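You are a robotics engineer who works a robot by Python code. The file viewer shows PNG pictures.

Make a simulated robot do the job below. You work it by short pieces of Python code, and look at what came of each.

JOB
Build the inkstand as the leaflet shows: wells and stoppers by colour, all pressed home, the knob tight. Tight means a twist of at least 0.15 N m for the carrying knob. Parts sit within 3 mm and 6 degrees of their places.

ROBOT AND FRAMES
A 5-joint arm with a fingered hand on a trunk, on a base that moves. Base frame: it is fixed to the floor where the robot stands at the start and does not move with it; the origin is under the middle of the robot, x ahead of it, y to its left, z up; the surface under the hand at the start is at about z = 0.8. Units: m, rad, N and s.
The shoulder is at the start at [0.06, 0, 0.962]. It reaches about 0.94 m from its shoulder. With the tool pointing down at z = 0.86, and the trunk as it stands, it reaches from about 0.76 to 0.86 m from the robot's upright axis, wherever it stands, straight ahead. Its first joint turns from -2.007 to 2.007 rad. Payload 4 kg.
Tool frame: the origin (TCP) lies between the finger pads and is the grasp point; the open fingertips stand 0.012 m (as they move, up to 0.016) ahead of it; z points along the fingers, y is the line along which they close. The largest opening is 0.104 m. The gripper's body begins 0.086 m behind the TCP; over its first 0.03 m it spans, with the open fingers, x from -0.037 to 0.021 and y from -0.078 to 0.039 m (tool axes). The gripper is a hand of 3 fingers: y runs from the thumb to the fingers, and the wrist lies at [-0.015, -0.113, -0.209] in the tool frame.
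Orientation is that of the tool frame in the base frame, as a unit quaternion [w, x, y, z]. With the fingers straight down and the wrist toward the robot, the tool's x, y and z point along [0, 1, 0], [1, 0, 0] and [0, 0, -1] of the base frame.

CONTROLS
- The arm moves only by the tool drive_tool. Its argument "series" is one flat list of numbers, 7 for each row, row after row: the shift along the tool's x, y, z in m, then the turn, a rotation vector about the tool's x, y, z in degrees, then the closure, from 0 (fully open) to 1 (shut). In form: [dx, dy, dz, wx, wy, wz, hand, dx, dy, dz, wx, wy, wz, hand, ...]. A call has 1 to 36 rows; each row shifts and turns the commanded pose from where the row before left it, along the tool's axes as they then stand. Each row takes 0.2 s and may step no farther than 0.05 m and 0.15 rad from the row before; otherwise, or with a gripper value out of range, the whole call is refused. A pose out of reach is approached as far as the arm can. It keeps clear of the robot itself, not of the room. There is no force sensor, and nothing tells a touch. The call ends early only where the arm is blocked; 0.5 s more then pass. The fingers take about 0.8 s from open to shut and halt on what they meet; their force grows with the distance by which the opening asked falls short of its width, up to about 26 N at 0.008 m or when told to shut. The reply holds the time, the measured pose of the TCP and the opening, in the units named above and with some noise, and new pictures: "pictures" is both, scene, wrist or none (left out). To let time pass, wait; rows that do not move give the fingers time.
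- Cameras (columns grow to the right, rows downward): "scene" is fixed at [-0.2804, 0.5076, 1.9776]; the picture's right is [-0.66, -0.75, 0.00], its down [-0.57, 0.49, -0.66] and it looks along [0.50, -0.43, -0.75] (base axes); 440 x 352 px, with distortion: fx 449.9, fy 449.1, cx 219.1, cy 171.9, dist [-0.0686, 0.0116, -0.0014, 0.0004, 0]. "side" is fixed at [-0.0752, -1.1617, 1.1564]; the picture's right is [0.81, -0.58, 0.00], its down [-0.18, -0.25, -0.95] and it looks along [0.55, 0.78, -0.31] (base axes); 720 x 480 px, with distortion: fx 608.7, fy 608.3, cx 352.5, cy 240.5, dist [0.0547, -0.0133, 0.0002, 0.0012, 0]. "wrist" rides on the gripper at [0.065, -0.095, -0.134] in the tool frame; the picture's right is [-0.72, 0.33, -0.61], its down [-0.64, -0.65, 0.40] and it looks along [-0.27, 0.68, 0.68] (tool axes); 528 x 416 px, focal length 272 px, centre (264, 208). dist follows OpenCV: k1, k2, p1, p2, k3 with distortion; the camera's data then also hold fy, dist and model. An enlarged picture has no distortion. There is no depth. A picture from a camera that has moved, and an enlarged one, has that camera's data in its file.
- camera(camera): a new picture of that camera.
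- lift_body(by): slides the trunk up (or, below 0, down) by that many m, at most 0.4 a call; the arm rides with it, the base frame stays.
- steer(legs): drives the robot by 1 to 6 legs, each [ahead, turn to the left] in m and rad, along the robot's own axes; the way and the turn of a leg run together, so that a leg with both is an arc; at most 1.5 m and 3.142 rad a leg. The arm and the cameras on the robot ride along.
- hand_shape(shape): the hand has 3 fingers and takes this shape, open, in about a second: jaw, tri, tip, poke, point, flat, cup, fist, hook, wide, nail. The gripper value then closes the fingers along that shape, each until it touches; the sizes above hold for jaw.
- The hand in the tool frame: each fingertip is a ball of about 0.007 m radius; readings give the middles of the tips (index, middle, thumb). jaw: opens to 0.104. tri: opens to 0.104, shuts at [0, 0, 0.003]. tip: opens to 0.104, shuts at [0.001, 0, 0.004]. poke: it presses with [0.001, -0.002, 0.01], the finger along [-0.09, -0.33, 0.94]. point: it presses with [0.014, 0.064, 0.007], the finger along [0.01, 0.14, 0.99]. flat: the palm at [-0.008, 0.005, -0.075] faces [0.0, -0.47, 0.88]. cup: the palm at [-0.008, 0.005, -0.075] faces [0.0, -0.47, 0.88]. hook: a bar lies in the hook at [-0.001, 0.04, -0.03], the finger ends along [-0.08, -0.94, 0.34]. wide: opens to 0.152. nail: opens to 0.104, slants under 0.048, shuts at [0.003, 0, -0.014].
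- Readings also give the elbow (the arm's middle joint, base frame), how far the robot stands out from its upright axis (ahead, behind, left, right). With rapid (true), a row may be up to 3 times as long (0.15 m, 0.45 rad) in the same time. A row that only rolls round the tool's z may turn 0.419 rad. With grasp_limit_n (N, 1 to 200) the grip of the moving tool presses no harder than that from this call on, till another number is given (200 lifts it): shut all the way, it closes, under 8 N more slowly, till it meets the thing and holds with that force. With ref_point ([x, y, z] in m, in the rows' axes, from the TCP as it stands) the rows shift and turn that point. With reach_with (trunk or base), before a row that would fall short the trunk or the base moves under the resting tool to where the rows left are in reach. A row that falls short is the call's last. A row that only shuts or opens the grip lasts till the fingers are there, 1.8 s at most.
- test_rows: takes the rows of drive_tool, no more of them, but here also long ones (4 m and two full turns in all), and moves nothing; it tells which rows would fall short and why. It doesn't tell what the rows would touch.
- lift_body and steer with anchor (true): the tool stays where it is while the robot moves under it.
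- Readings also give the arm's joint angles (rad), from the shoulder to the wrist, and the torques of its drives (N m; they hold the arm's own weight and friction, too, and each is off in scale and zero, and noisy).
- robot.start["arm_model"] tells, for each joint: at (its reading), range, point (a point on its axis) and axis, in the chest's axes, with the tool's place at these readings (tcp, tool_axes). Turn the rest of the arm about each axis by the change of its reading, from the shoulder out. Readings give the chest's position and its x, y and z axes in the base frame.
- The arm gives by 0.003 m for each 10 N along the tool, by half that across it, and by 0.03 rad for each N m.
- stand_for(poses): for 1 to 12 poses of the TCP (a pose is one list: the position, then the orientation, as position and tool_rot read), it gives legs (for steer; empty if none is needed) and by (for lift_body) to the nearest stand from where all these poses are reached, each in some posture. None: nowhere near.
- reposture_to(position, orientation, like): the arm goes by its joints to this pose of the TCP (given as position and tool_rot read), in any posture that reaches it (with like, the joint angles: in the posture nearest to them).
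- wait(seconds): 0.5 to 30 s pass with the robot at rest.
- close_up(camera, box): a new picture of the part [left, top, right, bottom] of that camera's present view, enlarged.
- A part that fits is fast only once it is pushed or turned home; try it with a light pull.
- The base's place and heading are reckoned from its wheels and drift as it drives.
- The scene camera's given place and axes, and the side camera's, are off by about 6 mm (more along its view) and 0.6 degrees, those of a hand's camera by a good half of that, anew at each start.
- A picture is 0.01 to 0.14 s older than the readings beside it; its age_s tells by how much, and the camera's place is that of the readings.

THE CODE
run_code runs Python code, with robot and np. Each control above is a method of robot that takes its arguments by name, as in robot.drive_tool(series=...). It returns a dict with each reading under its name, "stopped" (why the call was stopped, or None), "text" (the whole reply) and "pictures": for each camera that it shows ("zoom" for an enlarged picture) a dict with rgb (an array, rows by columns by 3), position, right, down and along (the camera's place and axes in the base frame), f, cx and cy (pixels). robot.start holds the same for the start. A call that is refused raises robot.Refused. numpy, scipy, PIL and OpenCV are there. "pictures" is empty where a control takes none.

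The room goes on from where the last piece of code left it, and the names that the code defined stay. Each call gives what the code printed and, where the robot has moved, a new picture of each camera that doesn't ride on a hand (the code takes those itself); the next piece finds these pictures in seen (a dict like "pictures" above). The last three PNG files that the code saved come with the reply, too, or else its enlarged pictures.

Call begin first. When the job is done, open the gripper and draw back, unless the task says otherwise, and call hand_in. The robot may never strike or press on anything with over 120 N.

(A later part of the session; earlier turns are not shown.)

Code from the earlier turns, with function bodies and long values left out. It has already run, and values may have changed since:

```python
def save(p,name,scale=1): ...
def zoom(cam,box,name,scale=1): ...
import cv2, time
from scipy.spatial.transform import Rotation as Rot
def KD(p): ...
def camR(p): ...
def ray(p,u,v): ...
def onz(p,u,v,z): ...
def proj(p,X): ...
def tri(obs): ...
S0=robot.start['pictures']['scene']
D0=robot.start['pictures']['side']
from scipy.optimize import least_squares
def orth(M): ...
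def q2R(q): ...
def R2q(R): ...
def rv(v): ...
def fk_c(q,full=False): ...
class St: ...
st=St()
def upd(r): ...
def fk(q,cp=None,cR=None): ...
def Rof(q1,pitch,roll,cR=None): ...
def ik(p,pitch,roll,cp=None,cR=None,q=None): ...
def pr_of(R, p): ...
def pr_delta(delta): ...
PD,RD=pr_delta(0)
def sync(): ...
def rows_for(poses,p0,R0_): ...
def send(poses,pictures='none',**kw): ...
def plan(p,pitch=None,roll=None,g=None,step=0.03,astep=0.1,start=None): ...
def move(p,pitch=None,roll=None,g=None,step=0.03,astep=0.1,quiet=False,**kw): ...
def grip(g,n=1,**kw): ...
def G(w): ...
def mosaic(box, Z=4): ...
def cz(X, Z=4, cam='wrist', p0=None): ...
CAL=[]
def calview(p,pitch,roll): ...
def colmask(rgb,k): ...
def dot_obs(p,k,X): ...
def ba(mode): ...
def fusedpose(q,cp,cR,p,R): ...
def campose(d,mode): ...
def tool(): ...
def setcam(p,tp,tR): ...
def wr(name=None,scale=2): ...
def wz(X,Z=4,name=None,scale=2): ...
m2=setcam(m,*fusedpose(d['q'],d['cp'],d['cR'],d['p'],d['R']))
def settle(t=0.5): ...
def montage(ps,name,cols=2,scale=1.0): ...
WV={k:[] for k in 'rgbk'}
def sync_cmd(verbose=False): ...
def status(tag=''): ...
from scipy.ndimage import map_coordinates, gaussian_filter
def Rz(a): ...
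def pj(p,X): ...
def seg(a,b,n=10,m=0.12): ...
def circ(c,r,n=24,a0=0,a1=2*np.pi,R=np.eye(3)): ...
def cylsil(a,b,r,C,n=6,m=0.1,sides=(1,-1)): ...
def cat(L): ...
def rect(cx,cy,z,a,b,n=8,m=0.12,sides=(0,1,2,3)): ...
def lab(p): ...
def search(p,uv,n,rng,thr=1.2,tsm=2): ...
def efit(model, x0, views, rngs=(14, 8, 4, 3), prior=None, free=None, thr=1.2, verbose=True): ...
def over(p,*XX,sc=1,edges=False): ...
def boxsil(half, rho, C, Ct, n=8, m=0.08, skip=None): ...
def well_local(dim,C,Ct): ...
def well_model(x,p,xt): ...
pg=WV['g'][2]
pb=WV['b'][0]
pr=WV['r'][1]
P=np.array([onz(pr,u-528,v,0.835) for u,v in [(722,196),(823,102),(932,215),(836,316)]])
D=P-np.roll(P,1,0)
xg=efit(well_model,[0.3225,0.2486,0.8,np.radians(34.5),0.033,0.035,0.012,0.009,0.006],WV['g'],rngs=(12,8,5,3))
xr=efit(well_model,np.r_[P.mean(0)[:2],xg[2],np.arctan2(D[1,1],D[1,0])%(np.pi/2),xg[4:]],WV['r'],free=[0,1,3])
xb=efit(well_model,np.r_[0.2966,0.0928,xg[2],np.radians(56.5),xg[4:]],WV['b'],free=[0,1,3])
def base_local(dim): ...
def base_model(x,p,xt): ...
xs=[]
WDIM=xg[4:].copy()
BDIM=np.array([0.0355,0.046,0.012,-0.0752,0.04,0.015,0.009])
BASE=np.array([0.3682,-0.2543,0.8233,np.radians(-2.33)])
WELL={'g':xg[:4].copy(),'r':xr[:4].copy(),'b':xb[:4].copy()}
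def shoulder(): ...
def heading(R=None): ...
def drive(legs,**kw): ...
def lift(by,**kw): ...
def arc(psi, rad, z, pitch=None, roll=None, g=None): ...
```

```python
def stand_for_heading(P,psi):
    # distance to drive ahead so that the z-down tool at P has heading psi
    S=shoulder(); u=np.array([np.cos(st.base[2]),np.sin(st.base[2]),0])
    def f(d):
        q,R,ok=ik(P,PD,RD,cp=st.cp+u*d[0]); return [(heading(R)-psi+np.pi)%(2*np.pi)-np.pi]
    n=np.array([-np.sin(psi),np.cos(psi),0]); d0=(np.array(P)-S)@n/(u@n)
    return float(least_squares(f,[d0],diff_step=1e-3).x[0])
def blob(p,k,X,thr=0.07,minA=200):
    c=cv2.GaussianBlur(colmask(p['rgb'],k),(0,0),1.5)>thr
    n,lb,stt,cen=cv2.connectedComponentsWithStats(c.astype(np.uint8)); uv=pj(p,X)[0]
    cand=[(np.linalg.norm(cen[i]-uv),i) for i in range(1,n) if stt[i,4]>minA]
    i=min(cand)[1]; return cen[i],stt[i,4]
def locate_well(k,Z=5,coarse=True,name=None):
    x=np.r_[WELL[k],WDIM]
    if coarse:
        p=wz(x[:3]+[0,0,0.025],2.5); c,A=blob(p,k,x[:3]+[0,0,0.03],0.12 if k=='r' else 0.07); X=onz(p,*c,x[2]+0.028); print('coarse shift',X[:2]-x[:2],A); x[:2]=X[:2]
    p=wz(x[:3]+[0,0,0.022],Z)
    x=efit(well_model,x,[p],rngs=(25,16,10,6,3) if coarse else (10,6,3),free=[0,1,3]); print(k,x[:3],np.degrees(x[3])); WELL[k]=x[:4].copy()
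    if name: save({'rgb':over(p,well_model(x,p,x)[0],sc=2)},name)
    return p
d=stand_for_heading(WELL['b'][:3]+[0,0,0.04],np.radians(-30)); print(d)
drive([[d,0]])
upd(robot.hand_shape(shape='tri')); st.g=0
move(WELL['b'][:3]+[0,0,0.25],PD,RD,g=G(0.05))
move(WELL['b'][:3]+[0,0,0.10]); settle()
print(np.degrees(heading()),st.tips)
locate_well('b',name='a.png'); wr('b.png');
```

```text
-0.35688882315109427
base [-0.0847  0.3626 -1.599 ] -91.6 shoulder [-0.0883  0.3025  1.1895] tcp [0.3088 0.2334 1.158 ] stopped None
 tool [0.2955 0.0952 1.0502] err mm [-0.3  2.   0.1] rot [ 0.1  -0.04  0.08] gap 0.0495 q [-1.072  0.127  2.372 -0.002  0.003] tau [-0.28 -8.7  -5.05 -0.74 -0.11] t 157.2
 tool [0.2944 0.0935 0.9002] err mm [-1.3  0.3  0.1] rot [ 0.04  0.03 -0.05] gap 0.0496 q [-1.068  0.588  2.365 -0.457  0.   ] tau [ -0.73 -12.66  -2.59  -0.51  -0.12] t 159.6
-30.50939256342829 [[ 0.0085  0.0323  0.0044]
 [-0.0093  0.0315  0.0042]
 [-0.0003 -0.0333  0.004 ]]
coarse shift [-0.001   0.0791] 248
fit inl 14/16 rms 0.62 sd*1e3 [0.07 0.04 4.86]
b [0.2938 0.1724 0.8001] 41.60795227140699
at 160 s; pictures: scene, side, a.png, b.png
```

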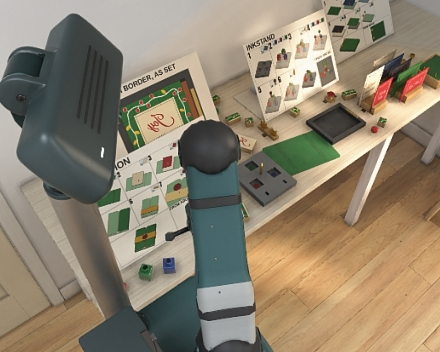

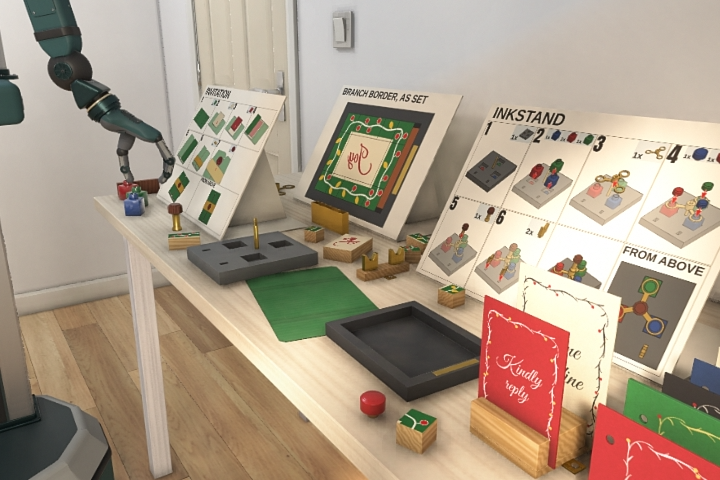

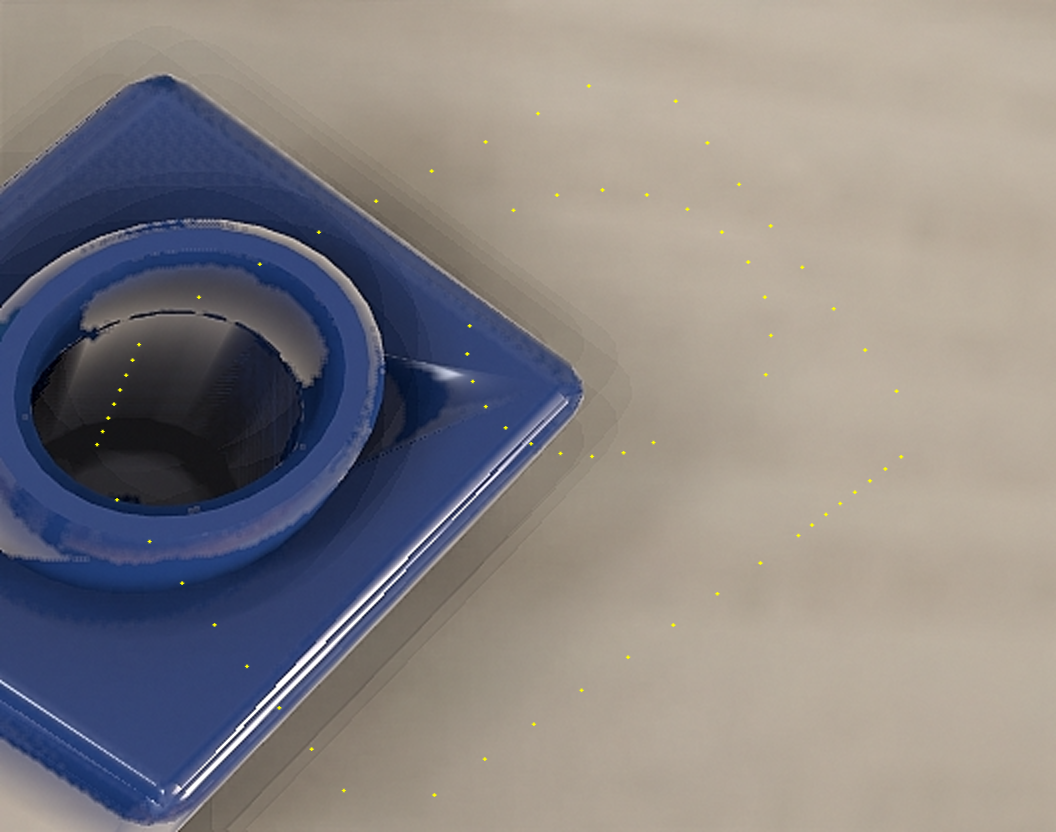

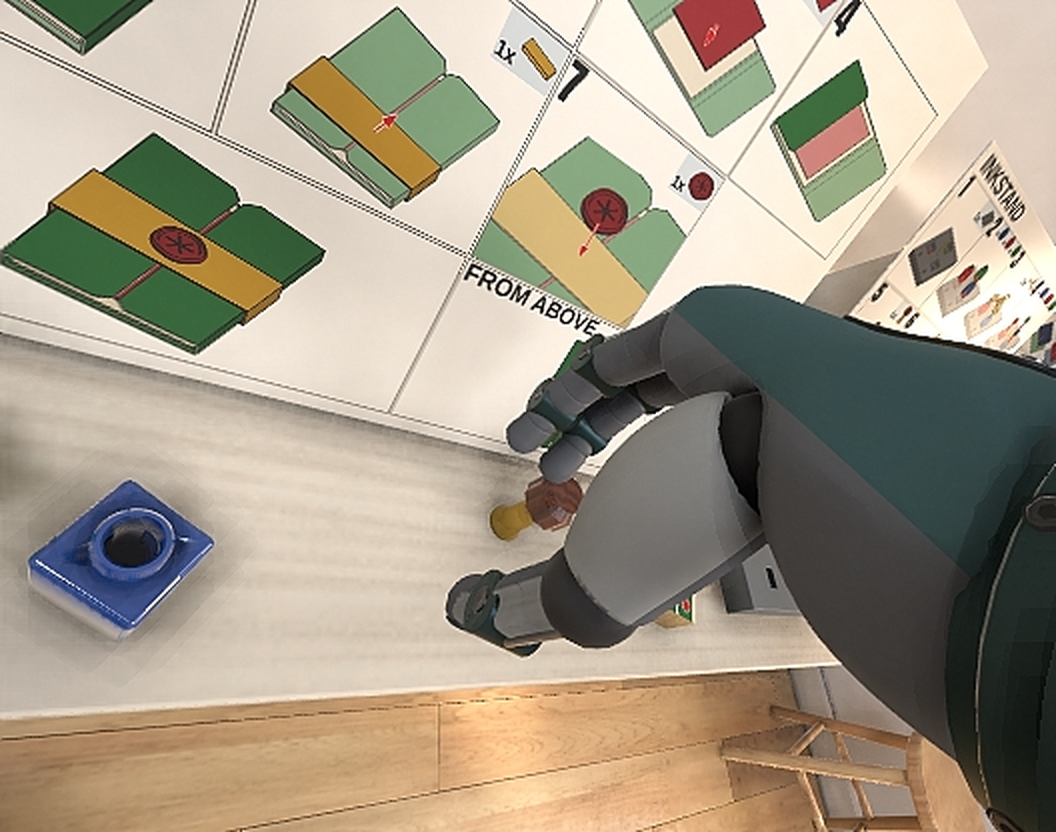

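```python
w=wr()
P=np.array([onz(w,u/2,v/2,0.835) for u,v in [(130,479),(216,545),(131,628),(26,560)]]); D=P-np.roll(P,1,0); print(P.mean(0),np.degrees(np.arctan2(D[:,1],D[:,0])))
print('knob',onz(w,510/2,520/2,0.803))
WELL['b']=np.r_[P.mean(0)[:2],0.8,np.mean(np.arctan2(D[:,1],D[:,0])%(np.pi/2))]
move(WELL['b'][:3]+[0,-0.01,0.11]); settle()
locate_well('b',name='a.png',Z=4,coarse=False); print(np.degrees(heading()))
s1=np.asarray(seen['scene']['rgb']); d1=np.asarray(seen['side']['rgb'])
montage([np.asarray(D0['rgb'])[150:330,80:500],d1[150:330,80:500]],'b.png',cols=1,scale=2.5)
```

```text
[0.2889 0.1931 0.835 ] [ -34.5359 -124.5695  144.7492   57.11  ]
knob [0.3261 0.0227 0.803 ]
 tool [0.2882 0.1831 0.9104] err mm [-0.7 -0.   0.4] rot [ 0.02 -0.2  -0.12] gap 0.05 q [-1.257  0.513  2.505 -0.525  0.002] tau [ -1.22 -10.95  -2.75  -0.53  -0.1 ] t 161.5
fit inl 58/68 rms 0.57 sd*1e3 [0.03 0.04 3.75]
b [0.2891 0.1936 0.8   ] 56.45985553643394
-19.66879769844933
at 162 s; pictures: scene, side, a.png, b.png
```

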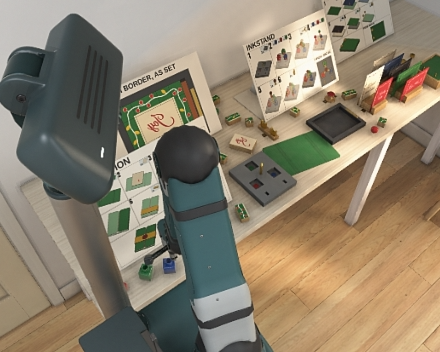

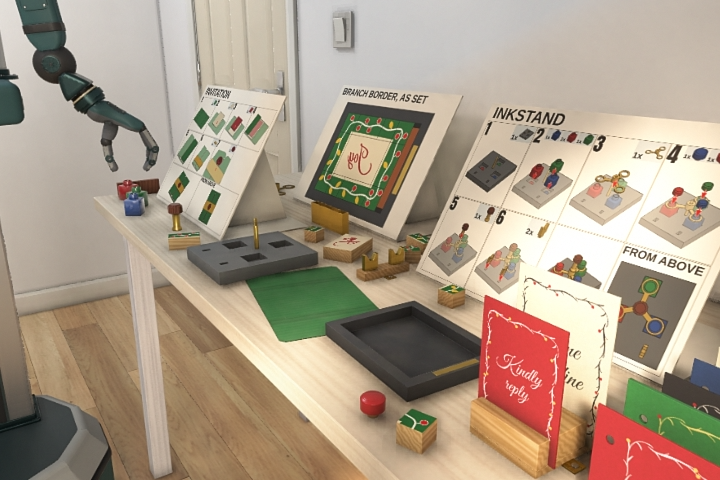

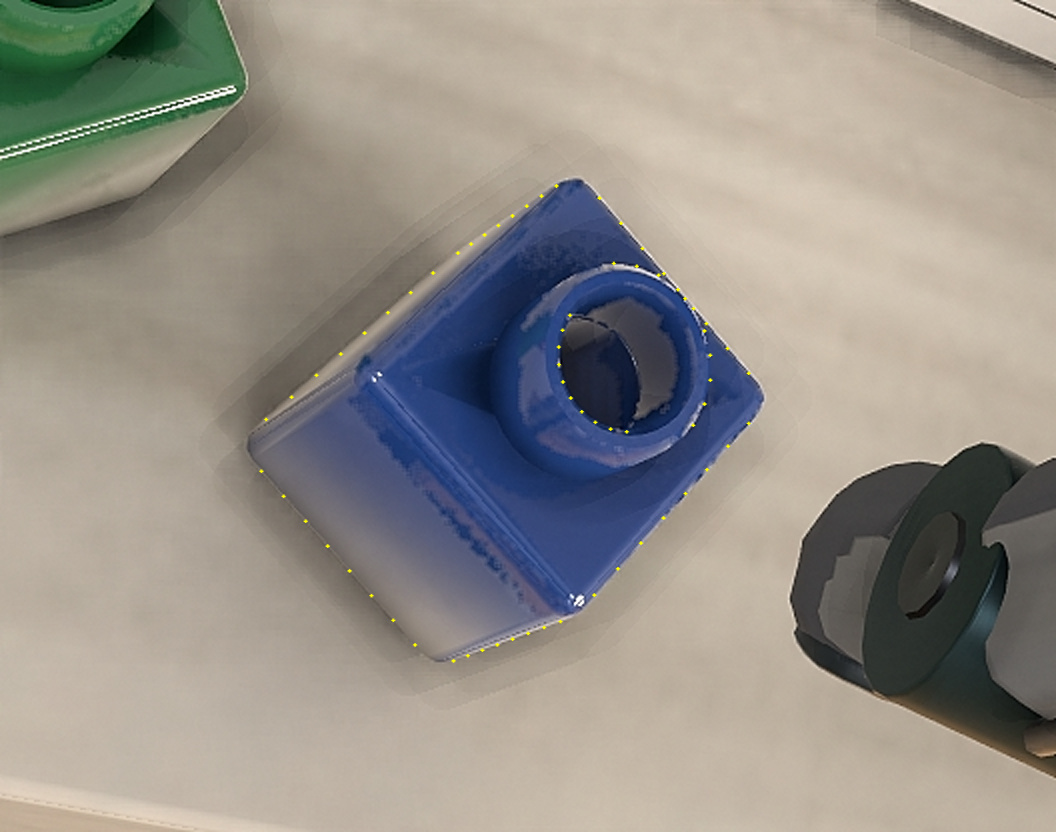

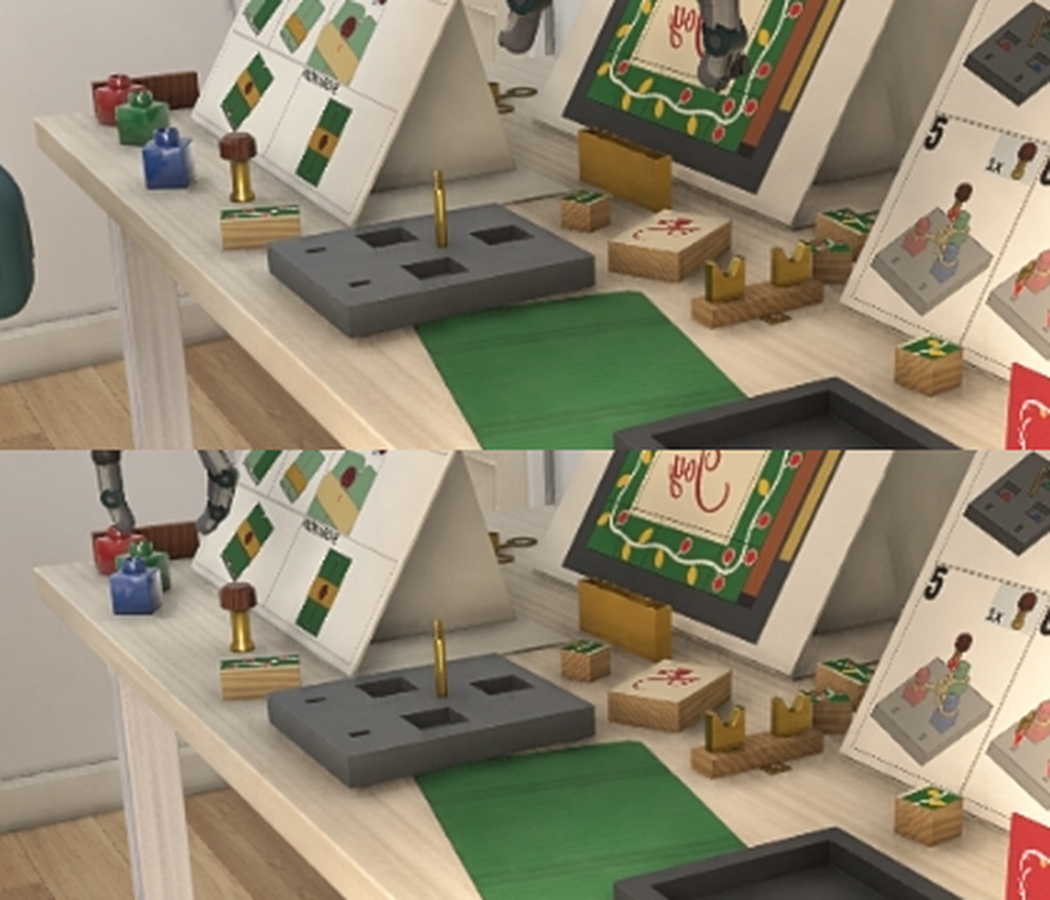

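```python
def servo(P,n=3,tol=0.0006,pitch=None,roll=None,**kw):
    P=np.array(P,float); move(P,pitch,roll,quiet=True,**kw)
    for i in range(n):
        e=P-tool()[0]
        if np.linalg.norm(e)<tol: break
        move(st.pc+np.clip(e,-0.004,0.004)*0.8,quiet=True)
    print('servo left mm',np.round((P-tool()[0])*1e3,1),'tool',tool()[0],'head',np.degrees(heading(tool()[1])).round(2))
d=stand_for_heading(WELL['b'][:3]+[0,0,0.04],np.radians(-31)); print(d)
move(st.pc+[0.005,0,0.02],quiet=True)
drive([[d,0]])
move(WELL['b'][:3]+[0,-0.005,0.10],g=G(0.032)); settle()
locate_well('b',Z=4)
def neck_target(k,dz=0.0467):
    P=WELL[k][:3]+[0,0,dz]; R=ik(P,PD,RD)[1]; return P-R@np.array([-0.0004,0.0005,0])
servo(neck_target('b')+[0,0,0.022]); settle()
p=locate_well('b',Z=3.5,coarse=False,name='a.png')
print(st.tips)
```

```text
-0.09915124712796164
base [-0.0849  0.4643 -1.597 ] -91.5 shoulder [-0.0856  0.4022  1.1896] tcp [0.2977 0.284  0.9302] stopped None
 tool [0.2892 0.1884 0.9018] err mm [ 0.1 -0.2  1.8] rot [-0.07 -0.22 -0.13] gap 0.0335 q [-1.045  0.581  2.382 -0.471  0.002] tau [ -0.29 -12.87  -2.79  -0.72  -0.11] t 165.7
coarse shift [-0.0008 -0.0004] 10338
fit inl 62/67 rms 0.49 sd*1e3 [0.03 0.03 2.87]
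b [0.2892 0.1926 0.8   ] 56.43843379230127
servo left mm [-0.1  0.4 -0.1] tool [0.2891 0.1928 0.8688] head -31.21
fit inl 51/61 rms 0.48 sd*1e3 [0.03 0.03 3.27]
b [0.2898 0.1923 0.8   ] 56.20519551741037
[[ 0.0098  0.023   0.0033]
 [-0.0086  0.0231  0.0039]
 [ 0.     -0.0238  0.003 ]]
at 169 s; pictures: scene, side, a.png
```

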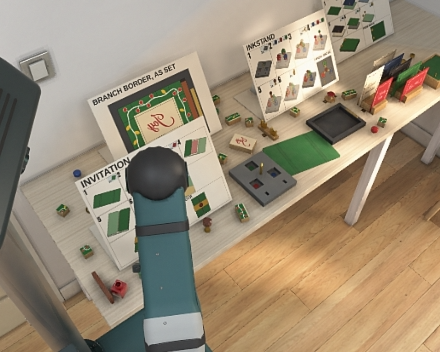

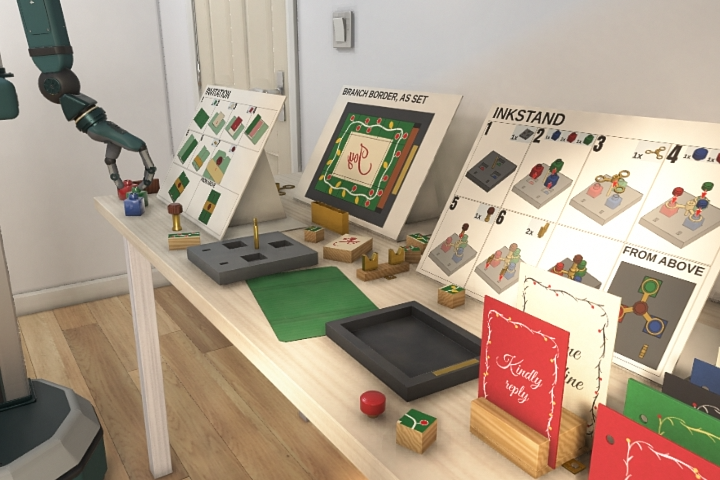

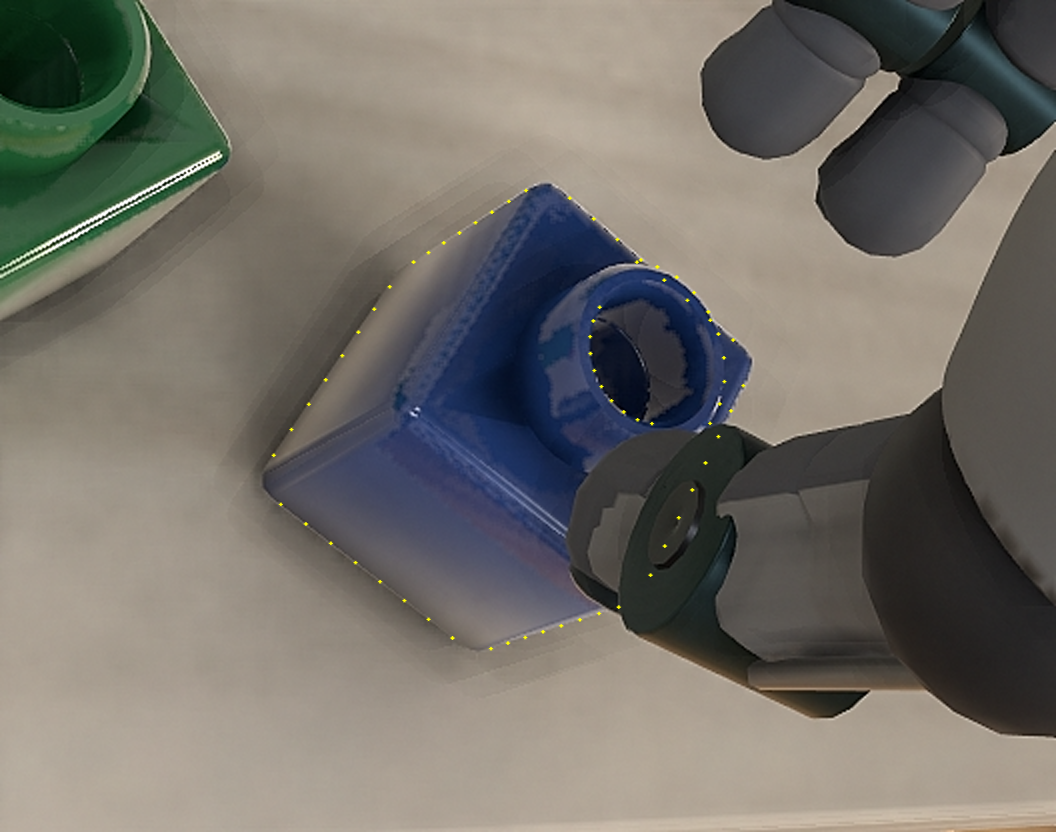

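```python
def tipcircles(p):
    out=[]
    for t in p['tips']:
        X=p['tp']+p['tR']@t; d=X-p['position']; d/=np.linalg.norm(d); a=np.cross(d,[0,0,1]); a/=np.linalg.norm(a); b=np.cross(d,a)
        out.append(circ(X,0.007,20,R=np.c_[a,b,d])[0])
    return np.vstack(out)
T=neck_target('b'); servo(T+[0,0,0.006]); servo(T,step=0.003)
p1=locate_well('b',Z=3.5,coarse=False)
grip(1.0,grasp_limit_n=8); grip(1.0,grasp_limit_n=15); settle()
p2=locate_well('b',Z=3.5,coarse=False)
move(st.pc+[0,0,0.03],step=0.008); settle()
p3=wz(tool()[0]-[0,0,0.022],3.5); print(st.gap,st.tips)
montage([over(p,tipcircles(p)) for p in (p1,p2,p3)],'a.png')
```

```text
servo left mm [ 0.4 -0.2 -0.4] tool [0.2892 0.1931 0.8531] head -31.28
servo left mm [ 0.   0.2 -0.4] tool [0.2896 0.1927 0.8471] head -31.21
fit inl 52/61 rms 0.60 sd*1e3 [0.05 0.04 4.25]
b [0.2891 0.1926 0.8   ] 56.26051281587661
grip 1.0 gap 0.0134 tips [[0.0084, 0.0143, 0.006], [-0.0091, 0.0171, 0.0051], [0.0002, -0.0187, 0.0029]]
grip 1.0 gap 0.0163 tips [[0.0094, 0.0136, 0.004], [-0.0097, 0.0171, 0.0033], [-0.0023, -0.0177, 0.0032]]
fit inl 35/56 rms 0.74 sd*1e3 [ 0.08  0.08 10.22]
b [0.2871 0.1928 0.8   ] 62.066280394027565
 tool [0.2888 0.1929 0.8758] err mm [-0.8  0.  -0.9] rot [-0.07 -0.08 -0.01] gap 0.0166 q [-1.054  0.665  2.367 -0.538  0.   ] tau [ -0.02 -12.67  -2.03  -0.67  -0.11] t 174.7
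0.0166 [[ 0.0094  0.0136  0.004 ]
 [-0.0082  0.017   0.0039]
 [-0.0023 -0.0177  0.0032]]
at 175 s; pictures: scene, side, a.png
```

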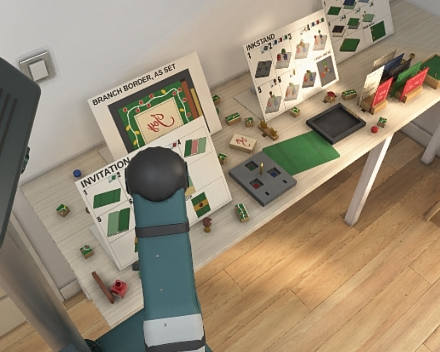

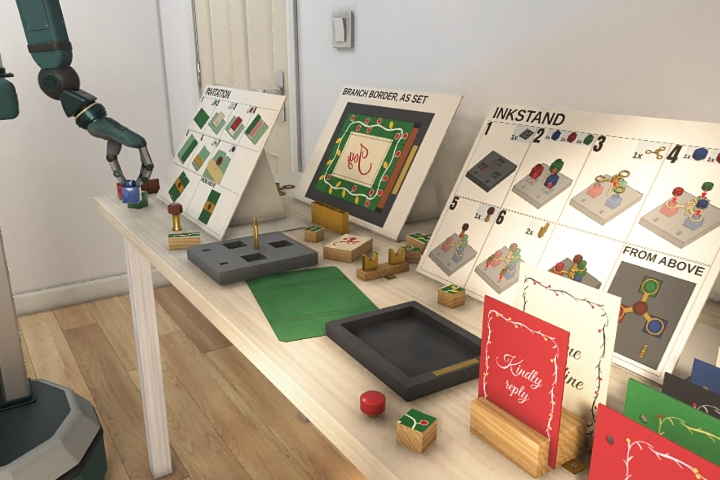

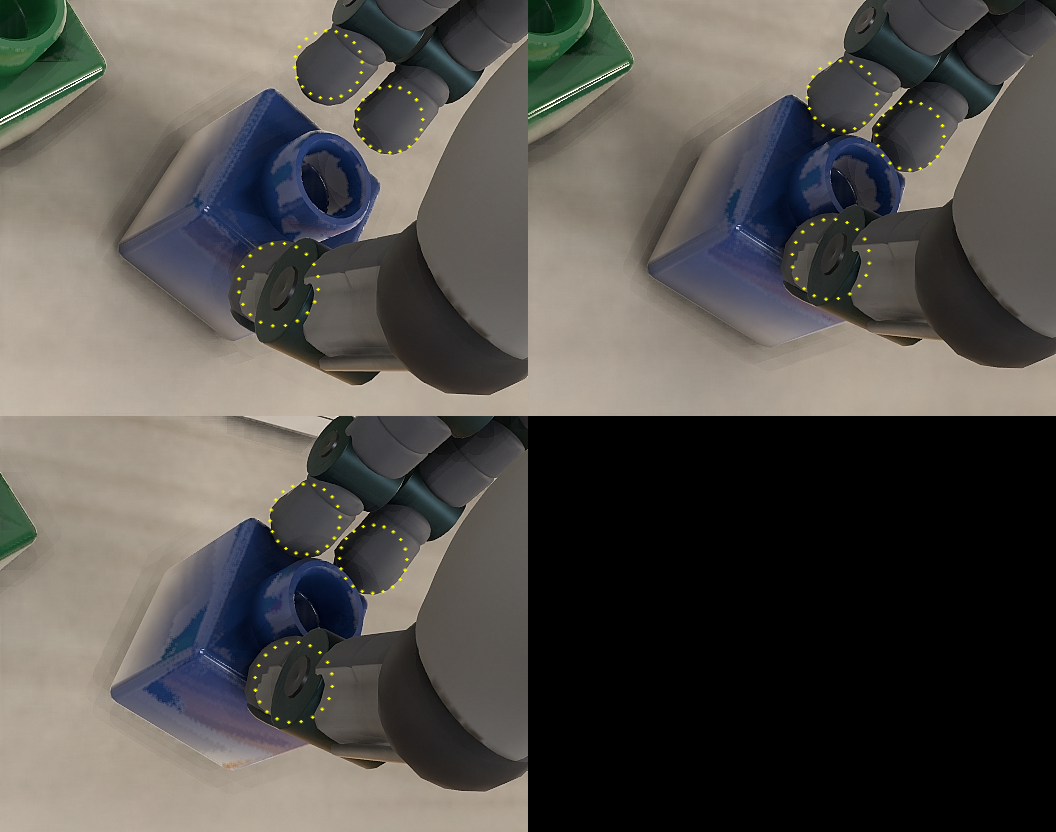

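```python
def handmask(p,thumb=0.0085):
    H,W=p['rgb'].shape[:2]; mk=np.zeros((H,W),np.uint8); t=p['tips']
    def cap(A,B,ra,rb):
        for s in np.linspace(0,1,12):
            X=p['tp']+p['tR']@(A+(B-A)*s); Y=np.linalg.norm(X-p['position']); u,v=pj(p,X)[0]
            cv2.circle(mk,(int(u),int(v)),int(p['f']*(ra+(rb-ra)*s)/Y*1.05)+3,1,-1)
    for k in (0,1): cap(t[k],t[k]+[0,0.014,-0.018],0.0075,0.009)
    kn=np.array([t[2][0],t[2][1]*0.6-0.022,-0.027]); cap(t[2],kn,thumb,0.0115); cap(kn,np.array([0,-0.04,-0.065]),0.011,0.014)
    cap(np.array([0,-0.028,-0.07]),np.array([0,-0.025,-0.1]),0.021,0.025)
    return mk
def pose6(x): return x[:3],rv(x[3:6])
def well6(x,p,xt):
    R=rv(x[3:6]);C=R.T@(p['position']-x[:3]);Ct=rv(xt[3:6]).T@(p['position']-xt[:3])
    X,T=well_local(WDIM,C,Ct); return X@R.T+x[:3],T@R.T
def show6(x):
    R=rv(x[3:6]); return f"pos {x[:3]} yaw {np.degrees(np.arctan2(R[1,0],R[0,0])):.2f} up-axis(deg) {np.degrees(R[:2,2]).round(2)}"
p3['mask']=handmask(p3)
x0=np.r_[0.2871,0.1928,0.829,0,0,np.radians(62)]
x1=efit(well6,x0,[p3],rngs=(20,12,8),free=[0,1,5]); print(show6(x1))
x2=efit(well6,x1,[p3],rngs=(10,6,4,3)); print(show6(x2))
im=over(p3,well6(x2,p3,x2)[0],sc=2); mk=cv2.resize(p3['mask'],None,fx=2,fy=2)>0; im[mk]=im[mk]//2+np.array([60,0,0],np.uint8); save({'rgb':im},'a.png')
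def sz(X,Z=6,name=None,scale=1.5,cam='side'):
    P0=D0 if cam=='side' else S0
    u,v=proj(P0,X)[0]; H,W=P0['rgb'].shape[:2]; w,h=W/Z,H/Z
    l=float(np.clip(u-w/2,0,W-w)); t=float(np.clip(v-h/2,0,H-h))
    p=dict(robot.close_up(camera=cam,box=[l,t,l+w,t+h])['pictures']['zoom']); p['cx']-=.5;p['cy']-=.5
    for k in ('position','right','down','along'): p[k]=np.array(p[k])
    if name: save(p,name,scale)
    return p
sz(tool()[0],8,'b.png');
```

```text
fit inl 30/44 rms 0.89 sd*1e3 [0.07 0.08 7.33]
pos [0.2858 0.1938 0.829 ] yaw 63.13 up-axis(deg) [0. 0.]
fit inl 40/44 rms 0.45 sd*1e3 [0.07 0.12 0.26 2.74 1.97 3.7 ]
pos [0.286  0.1934 0.8272] yaw 63.01 up-axis(deg) [ 1.31 -1.81]
at 175 s; pictures: a.png, b.png
```

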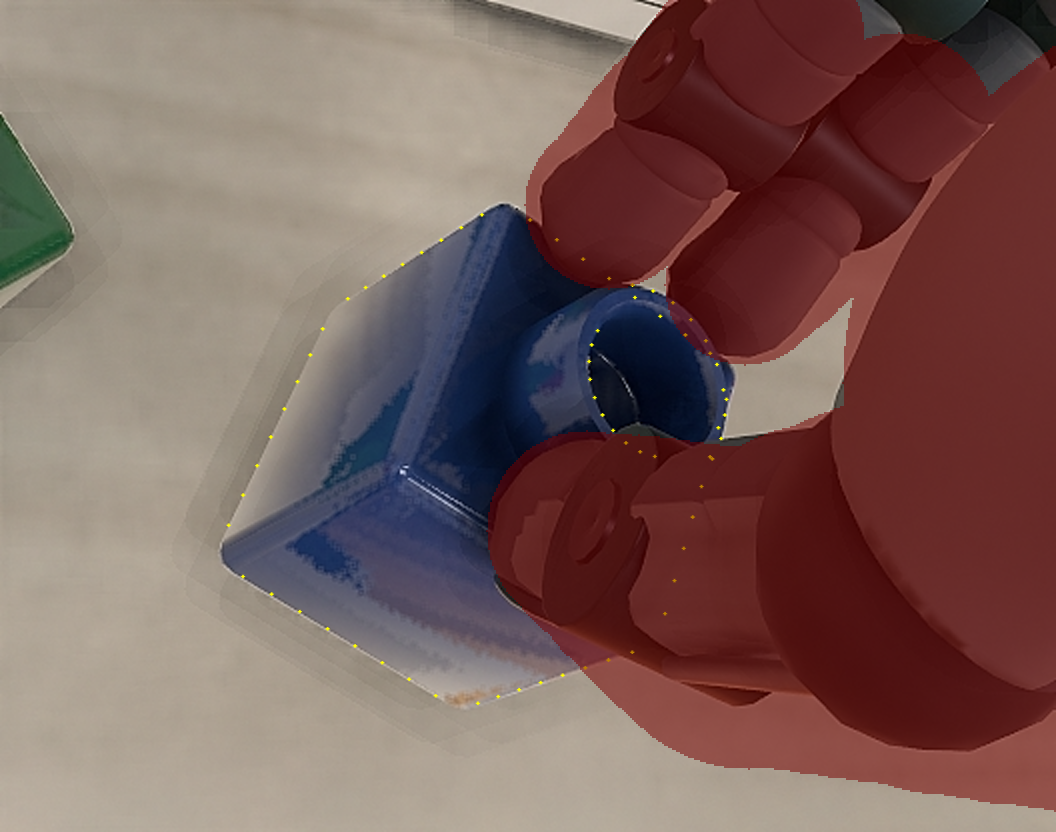

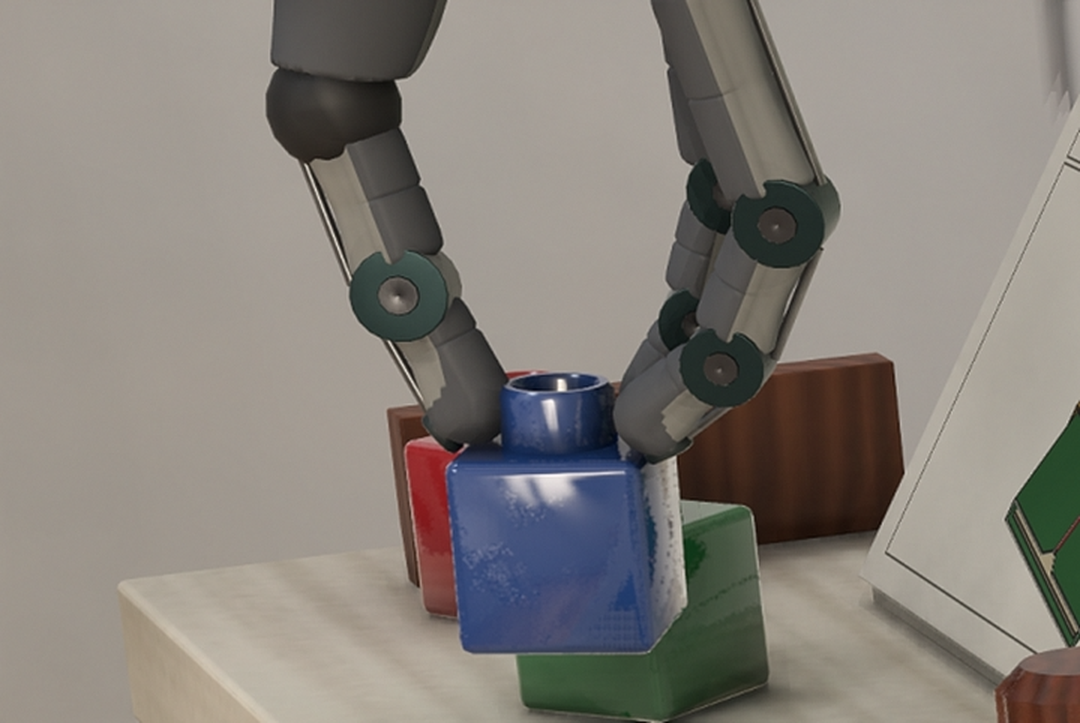

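```python
def inhand(x,p): return p['tR'].T@(x[:3]-p['tp']),p['tR'].T@rv(x[3:6])
def objpose(O,tp=None,tR=None):
    if tp is None: tp,tR=tool()
    return np.r_[tp+tR@O[0],Rot.from_matrix(tR@O[1]).as_rotvec()]
def obj_ik(P,O,cp=None,x0=None):
    P=np.array(P,float); up=O[1][:,2]
    pr=least_squares(lambda x:(Rof(0,x[0],x[1],np.eye(3))@up)[:2],[st.pitch,st.roll+1e-3] if x0 is None else x0).x
    p=P-st.Rc@O[0]
    for i in range(4):
        q,R,ok=ik(p,pr[0],pr[1],cp=cp); p=P-R@O[0]
    Ro=R@O[1]; return p,pr[0],pr[1],np.arctan2(Ro[1,0],Ro[0,0]),ok
def wrapm(a,m): return (a+m/2)%m-m/2
def stand_for_obj(P,O,yaw,mod,d0=0.0):
    u=np.array([np.cos(st.base[2]),np.sin(st.base[2]),0]); d=d0
    for i in range(6):
        e=wrapm(obj_ik(P,O,st.cp+u*d)[3]-yaw,mod); e2=wrapm(obj_ik(P,O,st.cp+u*(d+0.01))[3]-yaw,mod)
        d-=e/(wrapm(e2-e,mod)/0.01)
    return d
def pocket(k,z=0.0):
    a={'g':0,'r':1,'b':2}[k]*2*np.pi/3
    return BASE[:3]+Rz(BASE[3])@np.array([0.046*np.cos(a),0.046*np.sin(a),z])
OH=inhand(x2,p3); print(OH)
move(st.pc+[0.01,0,0.10])
d=stand_for_obj(pocket('b'),OH,BASE[3],np.pi/2,stand_for_heading(pocket('b'),np.radians(-6))); print(d)
drive([[d,0]])
p,pi_,ro,yaw,ok=obj_ik(pocket('b',0.07),OH); print(p,np.degrees([pi_,ro,yaw]),ok)
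move(p+[0,0,0.02],pi_,ro); settle()
pv=wz(BASE[:3],2)
x=np.r_[BASE,BDIM]
save({'rgb':over(pv,base_model(x,pv,x)[0],sc=2)},'a.png')
```

```text
(array([-0.001 , -0.0028,  0.0486]), array([[ 0.9971, -0.0743, -0.0155],
       [-0.0736, -0.9966,  0.0375],
       [-0.0183, -0.0362, -0.9992]]))
 tool [0.2988 0.1928 0.9757] err mm [-0.8 -0.1 -1. ] rot [ 0.   -0.22 -0.19] gap 0.0166 q [-1.065  0.346  2.393 -0.246  0.003] tau [ -0.71 -10.95  -4.85  -0.63  -0.09] t 176.5
0.6483578000923448
base [-0.1024 -0.1892 -1.587 ] -90.9 shoulder [-0.101  -0.2497  1.1896] tcp [ 0.2856 -0.4568  0.9755] stopped None
[ 0.3448 -0.2916  0.942 ] [140.849   -1.4029  88.1345] True
 tool [ 0.3444 -0.2934  0.9619] err mm [-0.4 -1.9 -0. ] rot [ 0.01  0.27 -0.14] gap 0.0166 q [-1.464  0.403  2.379 -0.319 -0.024] tau [ -0.48 -11.88  -3.71  -0.82  -0.07] t 181.8
at 182 s; pictures: scene, side, a.png
```

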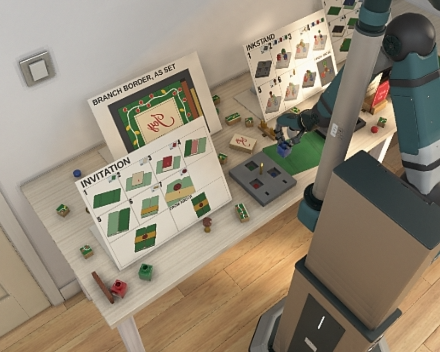

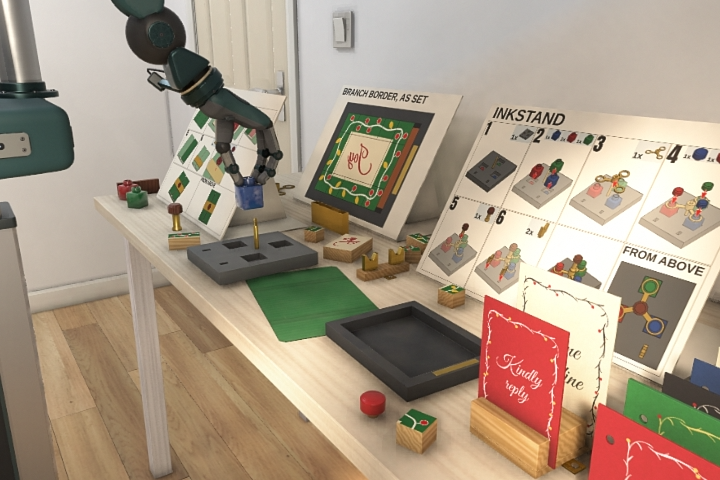

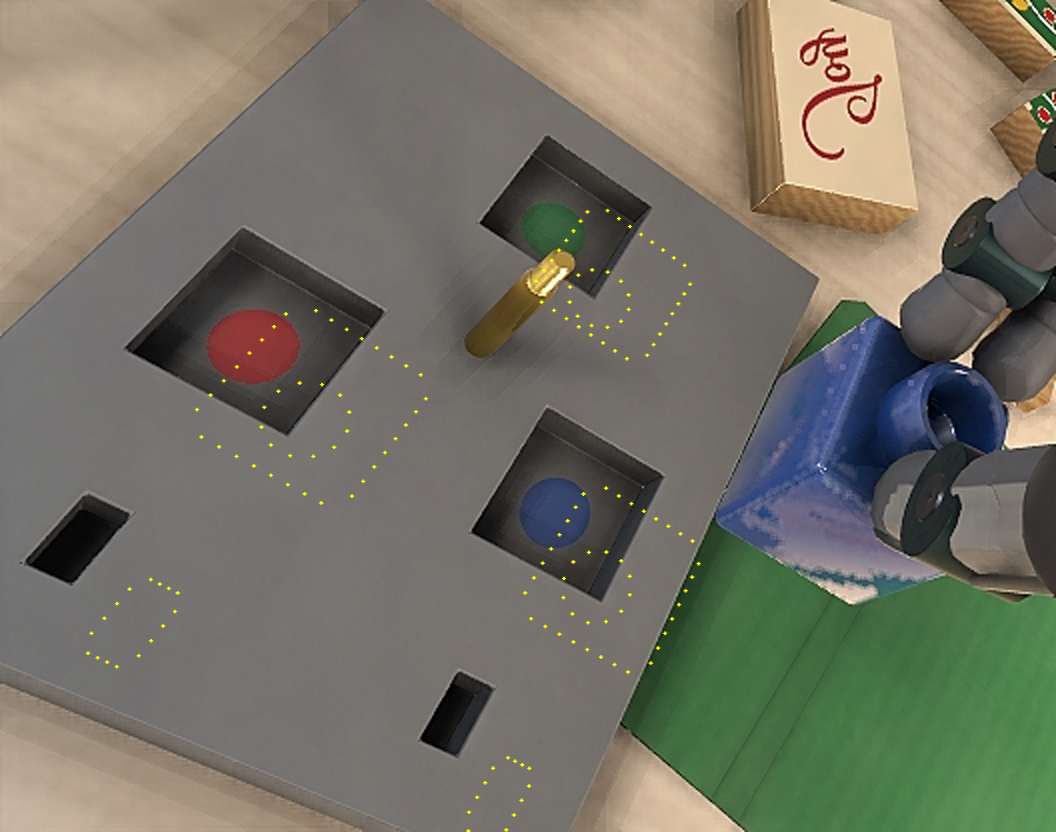

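```python
def coarse(X,T,p,c,rng=0.04,step=0.0012,yaws=(0,),sig=1.8,clip=2.0):
    ch=[gaussian_filter(a,sig) for a in lab(p)]; GX=[np.gradient(a,axis=1) for a in ch]; GY=[np.gradient(a,axis=0) for a in ch]
    A=sum(g*g for g in GX);B=sum(a*b for a,b in zip(GX,GY));C=sum(g*g for g in GY); H,W=A.shape
    if p.get('mask') is not None: A,B,C=[v*(p['mask']==0) for v in (A,B,C)]
    g=np.arange(-rng,rng+1e-9,step); D=np.array([[a,b,0] for a in g for b in g]); best=(-1,None,None)
    for yw in yaws:
        R=Rz(yw); Xr=(X-c)@R.T+c; Tr=T@R.T
        t=pj(p,Xr+Tr*1e-4)-pj(p,Xr); t/=np.linalg.norm(t,axis=1)[:,None]; nx,ny=t[:,1],-t[:,0]
        uv=pj(p,(Xr[None]+D[:,None]).reshape(-1,3)).reshape(len(D),-1,2); u=np.round(uv[...,0]).astype(int); v=np.round(uv[...,1]).astype(int)
        ok=(u>=0)&(u<W)&(v>=0)&(v<H); u=np.clip(u,0,W-1); v=np.clip(v,0,H-1)
        gn=np.sqrt(np.maximum(A[v,u]*nx*nx+2*B[v,u]*nx*ny+C[v,u]*ny*ny,0)); gt=np.sqrt(np.maximum(A[v,u]*ny*ny-2*B[v,u]*nx*ny+C[v,u]*nx*nx,0))
        sc=(np.clip(gn-gt,0,clip)*ok).mean(1); i=sc.argmax()
        if sc[i]>best[0]: best=(sc[i],D[i],yw)
    print('coarse',round(best[0],2),best[1]*1e3,np.degrees(best[2]).round(1)); return best[1],best[2]
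def hullmask(p,X,pad=4):
    mk=np.zeros(p['rgb'].shape[:2],np.uint8); uv=np.clip(pj(p,X),-5000,5000); cv2.fillConvexPoly(mk,cv2.convexHull(uv.astype(np.int32)),1)
    return cv2.dilate(mk,np.ones((2*pad+1,2*pad+1),np.uint8))
def boxpts(x,w,h,z0=0): 
    R=rv(x[3:6]); return np.array([[a*w/2,b*w/2,c] for a in(1,-1) for b in(1,-1) for c in(z0,h)])@R.T+x[:3]
def cylpts(c,r,z0,z1): return np.vstack([circ(np.array(c)+[0,0,z],r,12)[0] for z in (z0,z1)])
PLACED=[]
def scene_mask(p,held=None,post=True):
    mk=handmask(p)
    if post: mk|=hullmask(p,cylpts(BASE[:3],0.0045,0,0.054),2)
    for k in PLACED:
        c=pocket(k,-0.012); mk|=hullmask(p,boxpts(np.r_[c,0,0,BASE[3]],0.034,0.035,0.012),1)|hullmask(p,cylpts(c,0.01,0.03,0.047),2)
    if held is not None: mk|=hullmask(p,held,3)
    return mk
def base_model(x,p,xt):
    pw,Rr,dep,sx,sy,sl,sw=BDIM; L=[]
    for i,k in enumerate('grb'):
        c=Rr*np.array([np.cos(i*2*np.pi/3),np.sin(i*2*np.pi/3)])
        L.append(rect(c[0],c[1],0,pw,pw,8))
        if k not in PLACED: L.append(circ([c[0],c[1],-0.0118],0.0089,10))
    for s_ in (1,-1): L.append(rect(sx,s_*sy,0,sl,sw,4,0.2))
    X,T=cat(L); R=Rz(x[3]); return X@R.T+x[:3],T@R.T
def locate_base(held=None,views=None,docoarse=True,Z=2,free=(0,1,2,3)):
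    global BASE
    if views is None: views=[wz(BASE[:3]-[0.015,0,0],Z)]
    if docoarse:
        p=views[0]; p['mask']=scene_mask(p,held,False) if not PLACED else handmask(p); X,T=base_model(BASE,p,0); d,yw=coarse(X,T,p,BASE[:3],yaws=np.radians([-3,-2,-1,0,1,2,3])); BASE=BASE+np.r_[d,yw]
    for p in views: p['mask']=scene_mask(p,held)
    BASE=efit(base_model,BASE,views,rngs=(6,4,3,2) if docoarse else (10,6,4,3),thr=0.9,free=free,prior=lambda x:(x[2]-0.8233)/0.001); print('base',BASE[:3],np.degrees(BASE[3]).round(2))
    return views
def fit_held_well(Z=3.5,name=None):
    global OH
    p=wz(objpose(OH)[:3]+[0,0,0.02],Z); p['mask']=handmask(p)
    x0=objpose(OH,p['tp'],p['tR'])
    x=efit(well6,x0,[p],rngs=(8,5,4,3)); OH=inhand(x,p); print('held',show6(x),'in hand',OH[0]*1e3); return p,x
locate_base(boxpts(objpose(OH),0.034,0.046),[pv])
ph,xh=fit_held_well()
print('drive needed',stand_for_obj(pocket('b'),OH,BASE[3],np.pi/2),'yaw err',np.degrees(wrapm(obj_ik(pocket('b'),OH)[3]-BASE[3],np.pi/2)))
montage([over(pv,base_model(BASE,pv,0)[0]),over(ph,well6(xh,ph,xh)[0])],'a.png')
```

```text
coarse 1.96 [10.4 18.8  0. ] 1.0
fit inl 152/152 rms 0.26 sd*1e3 [0.03 0.02 0.08 0.29]
base [ 0.3783 -0.2351  0.8235] -0.63
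fit inl 38/44 rms 0.57 sd*1e3 [0.17 0.15 0.41 4.16 3.09 4.59]
held pos [ 0.3436 -0.2941  0.9142] yaw 88.82 up-axis(deg) [ 0.35 -0.39] in hand [-0.388  -3.5035 47.723 ]
drive needed -0.020425214433715734 yaw err 2.5561400240339482
at 182 s; pictures: a.png
```

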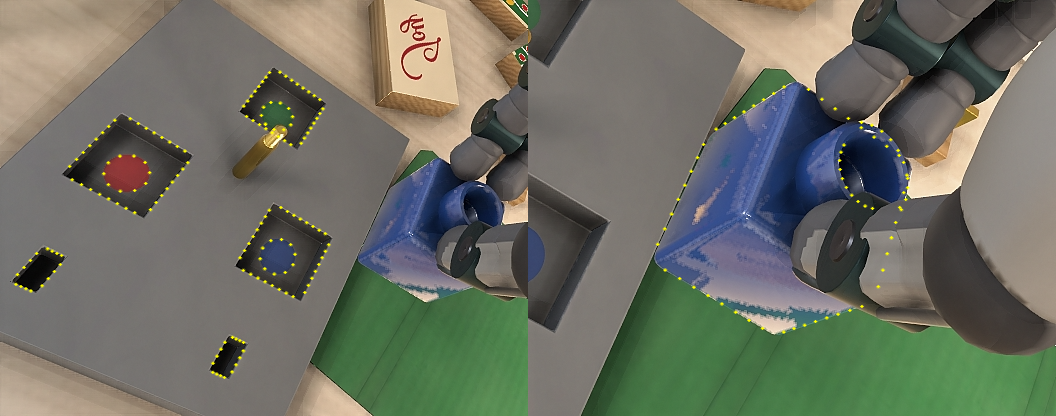

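```python
BASE0=np.array([0.3682,-0.2543,0.8233,np.radians(-2.33)])
ps=sz(BASE0[:3]+[0,0,0.01],5)
def base_outer():
    P=[(0.078,-0.075,0),(0.078,0.075,0),(-0.0975,0.075,0),(-0.0975,-0.075,0)]
    return cat([seg(P[i],P[(i+1)%4],12,0.05) for i in range(4)])
def side_base(x,p,xt):
    X,T=cat([rect(0.046*np.cos(i*2*np.pi/3),0.046*np.sin(i*2*np.pi/3),0,0.0355,0.0355,6) for i in range(3)]+[rect(-0.0752,s_*0.04,0,0.015,0.009,3,0.2) for s_ in(1,-1)]+[base_outer()])
    R=Rz(BASE0[3]); X=X@R.T+BASE0[:3]; T=T@R.T
    X,T=cat([(X,T),cylsil(BASE0[:3]+[0,0,0.003],BASE0[:3]+[0,0,0.04],x[6],p['position'],10)])
    Q=rv(x[3:6]); return (X-BASE0[:3])@Q.T+BASE0[:3]+x[:3],T@Q.T
x=np.r_[np.zeros(6),0.004]; X,T=side_base(x,ps,x); d,_=coarse(X,T,ps,BASE0[:3],rng=0.03,step=0.0007); x[:3]=d
x=efit(side_base,x,[ps],rngs=(8,5,3,2),prior=lambda x:np.r_[x[:3]/0.02,x[3:6]/0.02]); print(x[:3]*1e3,np.degrees(x[3:6]),x[6])
SIDEC=x.copy()
save({'rgb':over(ps,side_base(x,ps,x)[0],sc=1.5)},'a.png')
def side(X,Z=8,name=None,scale=1.5):
    # side close-up expressed in the present (drifted) frame, tied to the inkstand's base
    Q=rv(SIDEC[3:6]); Rw=Rz(BASE[3]-BASE0[3])
    Xg=Q@(Rw.T@(np.array(X)-BASE[:3]))+BASE0[:3]+SIDEC[:3]
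    p=sz(Xg,Z); M=Rw@Q.T
    p['position']=M@(p['position']-BASE0[:3]-SIDEC[:3])+BASE[:3]
    R=M@camR(p); p['right'],p['down'],p['along']=R.T
    if name: save(p,name,scale)
    return p
drive([[-0.02,0]])
p,pi_,ro,yaw,ok=obj_ik(pocket('b',0.065),OH); move(p,pi_,ro); settle()
locate_base(boxpts(objpose(OH),0.034,0.046))
print('drive needed',stand_for_obj(pocket('b'),OH,BASE[3],np.pi/2),'yaw err',np.degrees(wrapm(obj_ik(pocket('b'),OH)[3]-BASE[3],np.pi/2)))
p,pi_,ro,yaw,ok=obj_ik(pocket('b',0.02),OH); move(p+[0,0,0.04],pi_,ro); move(p,step=0.01); settle()
vs=locate_base(boxpts(objpose(OH),0.034,0.046),docoarse=False)
ph,xh=fit_held_well(); print('err',(xh[:3]-pocket('b'))*1e3)
pS=side(xh[:3]+[0,0,0.005],8)
montage([over(pS,well6(xh,pS,xh)[0],base_model(BASE,pS,0)[0],sc=1.5),over(ph,well6(xh,ph,xh)[0],base_model(BASE,ph,0)[0],sc=2)],'b.png',cols=1)
```

```text
coarse 1.97 [-2.7 -4.1  0. ] 0.0
fit inl 169/170 rms 0.37 sd*1e3 [0.35 0.71 0.26 0.39 0.44 0.86 0.03]
[-2.9472 -4.5944  0.4529] [-0.2206  0.0053  0.1351] 0.0038683363096441705
base [-0.1041 -0.1706 -1.592 ] -91.2 shoulder [-0.0998 -0.2299  1.1899] tcp [ 0.3457 -0.2721  0.962 ] stopped None
 tool [ 0.3583 -0.2741  0.9373] err mm [ 1.7 -0.6  1. ] rot [ 0.09  0.   -0.1 ] gap 0.0166 q [-1.466  0.503  2.332 -0.379 -0.031] tau [ -0.37 -12.69  -3.82  -0.82  -0.06] t 184.4
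coarse 1.92 [-0.4  2.   0. ] 0.0
fit inl 149/149 rms 0.30 sd*1e3 [0.04 0.02 0.08 0.35]
base [ 0.3777 -0.2341  0.8239] -0.65
drive needed -0.0013745203745894558 yaw err 0.171740902979371
 tool [ 0.3585 -0.2728  0.933 ] err mm [ 2.5 -0.3  1.3] rot [ 0.15  0.03 -0.15] gap 0.0166 q [-1.47   0.517  2.332 -0.393 -0.028] tau [ -0.51 -12.44  -3.97  -0.81  -0.07] t 185.5
 tool [ 0.3579 -0.2725  0.8935] err mm [ 1.9 -0.1  1.8] rot [ 0.14 -0.09 -0.15] gap 0.0166 q [-1.47   0.642  2.306 -0.494 -0.028] tau [ -0.95 -13.92  -3.    -0.87  -0.11] t 186.9
fit inl 124/124 rms 0.35 sd*1e3 [0.05 0.02 0.09 0.44]
base [ 0.3775 -0.2341  0.824 ] -0.63
fit inl 42/46 rms 0.36 sd*1e3 [0.07 0.06 0.16 1.8  1.7  2.6 ]
held pos [ 0.3555 -0.2739  0.8455] yaw 89.08 up-axis(deg) [0.27 0.4 ] in hand [-0.8317 -3.6436 47.7529]
err [ 1.479  -0.2647 21.5055]
at 187 s; pictures: scene, side, a.png, b.png
```

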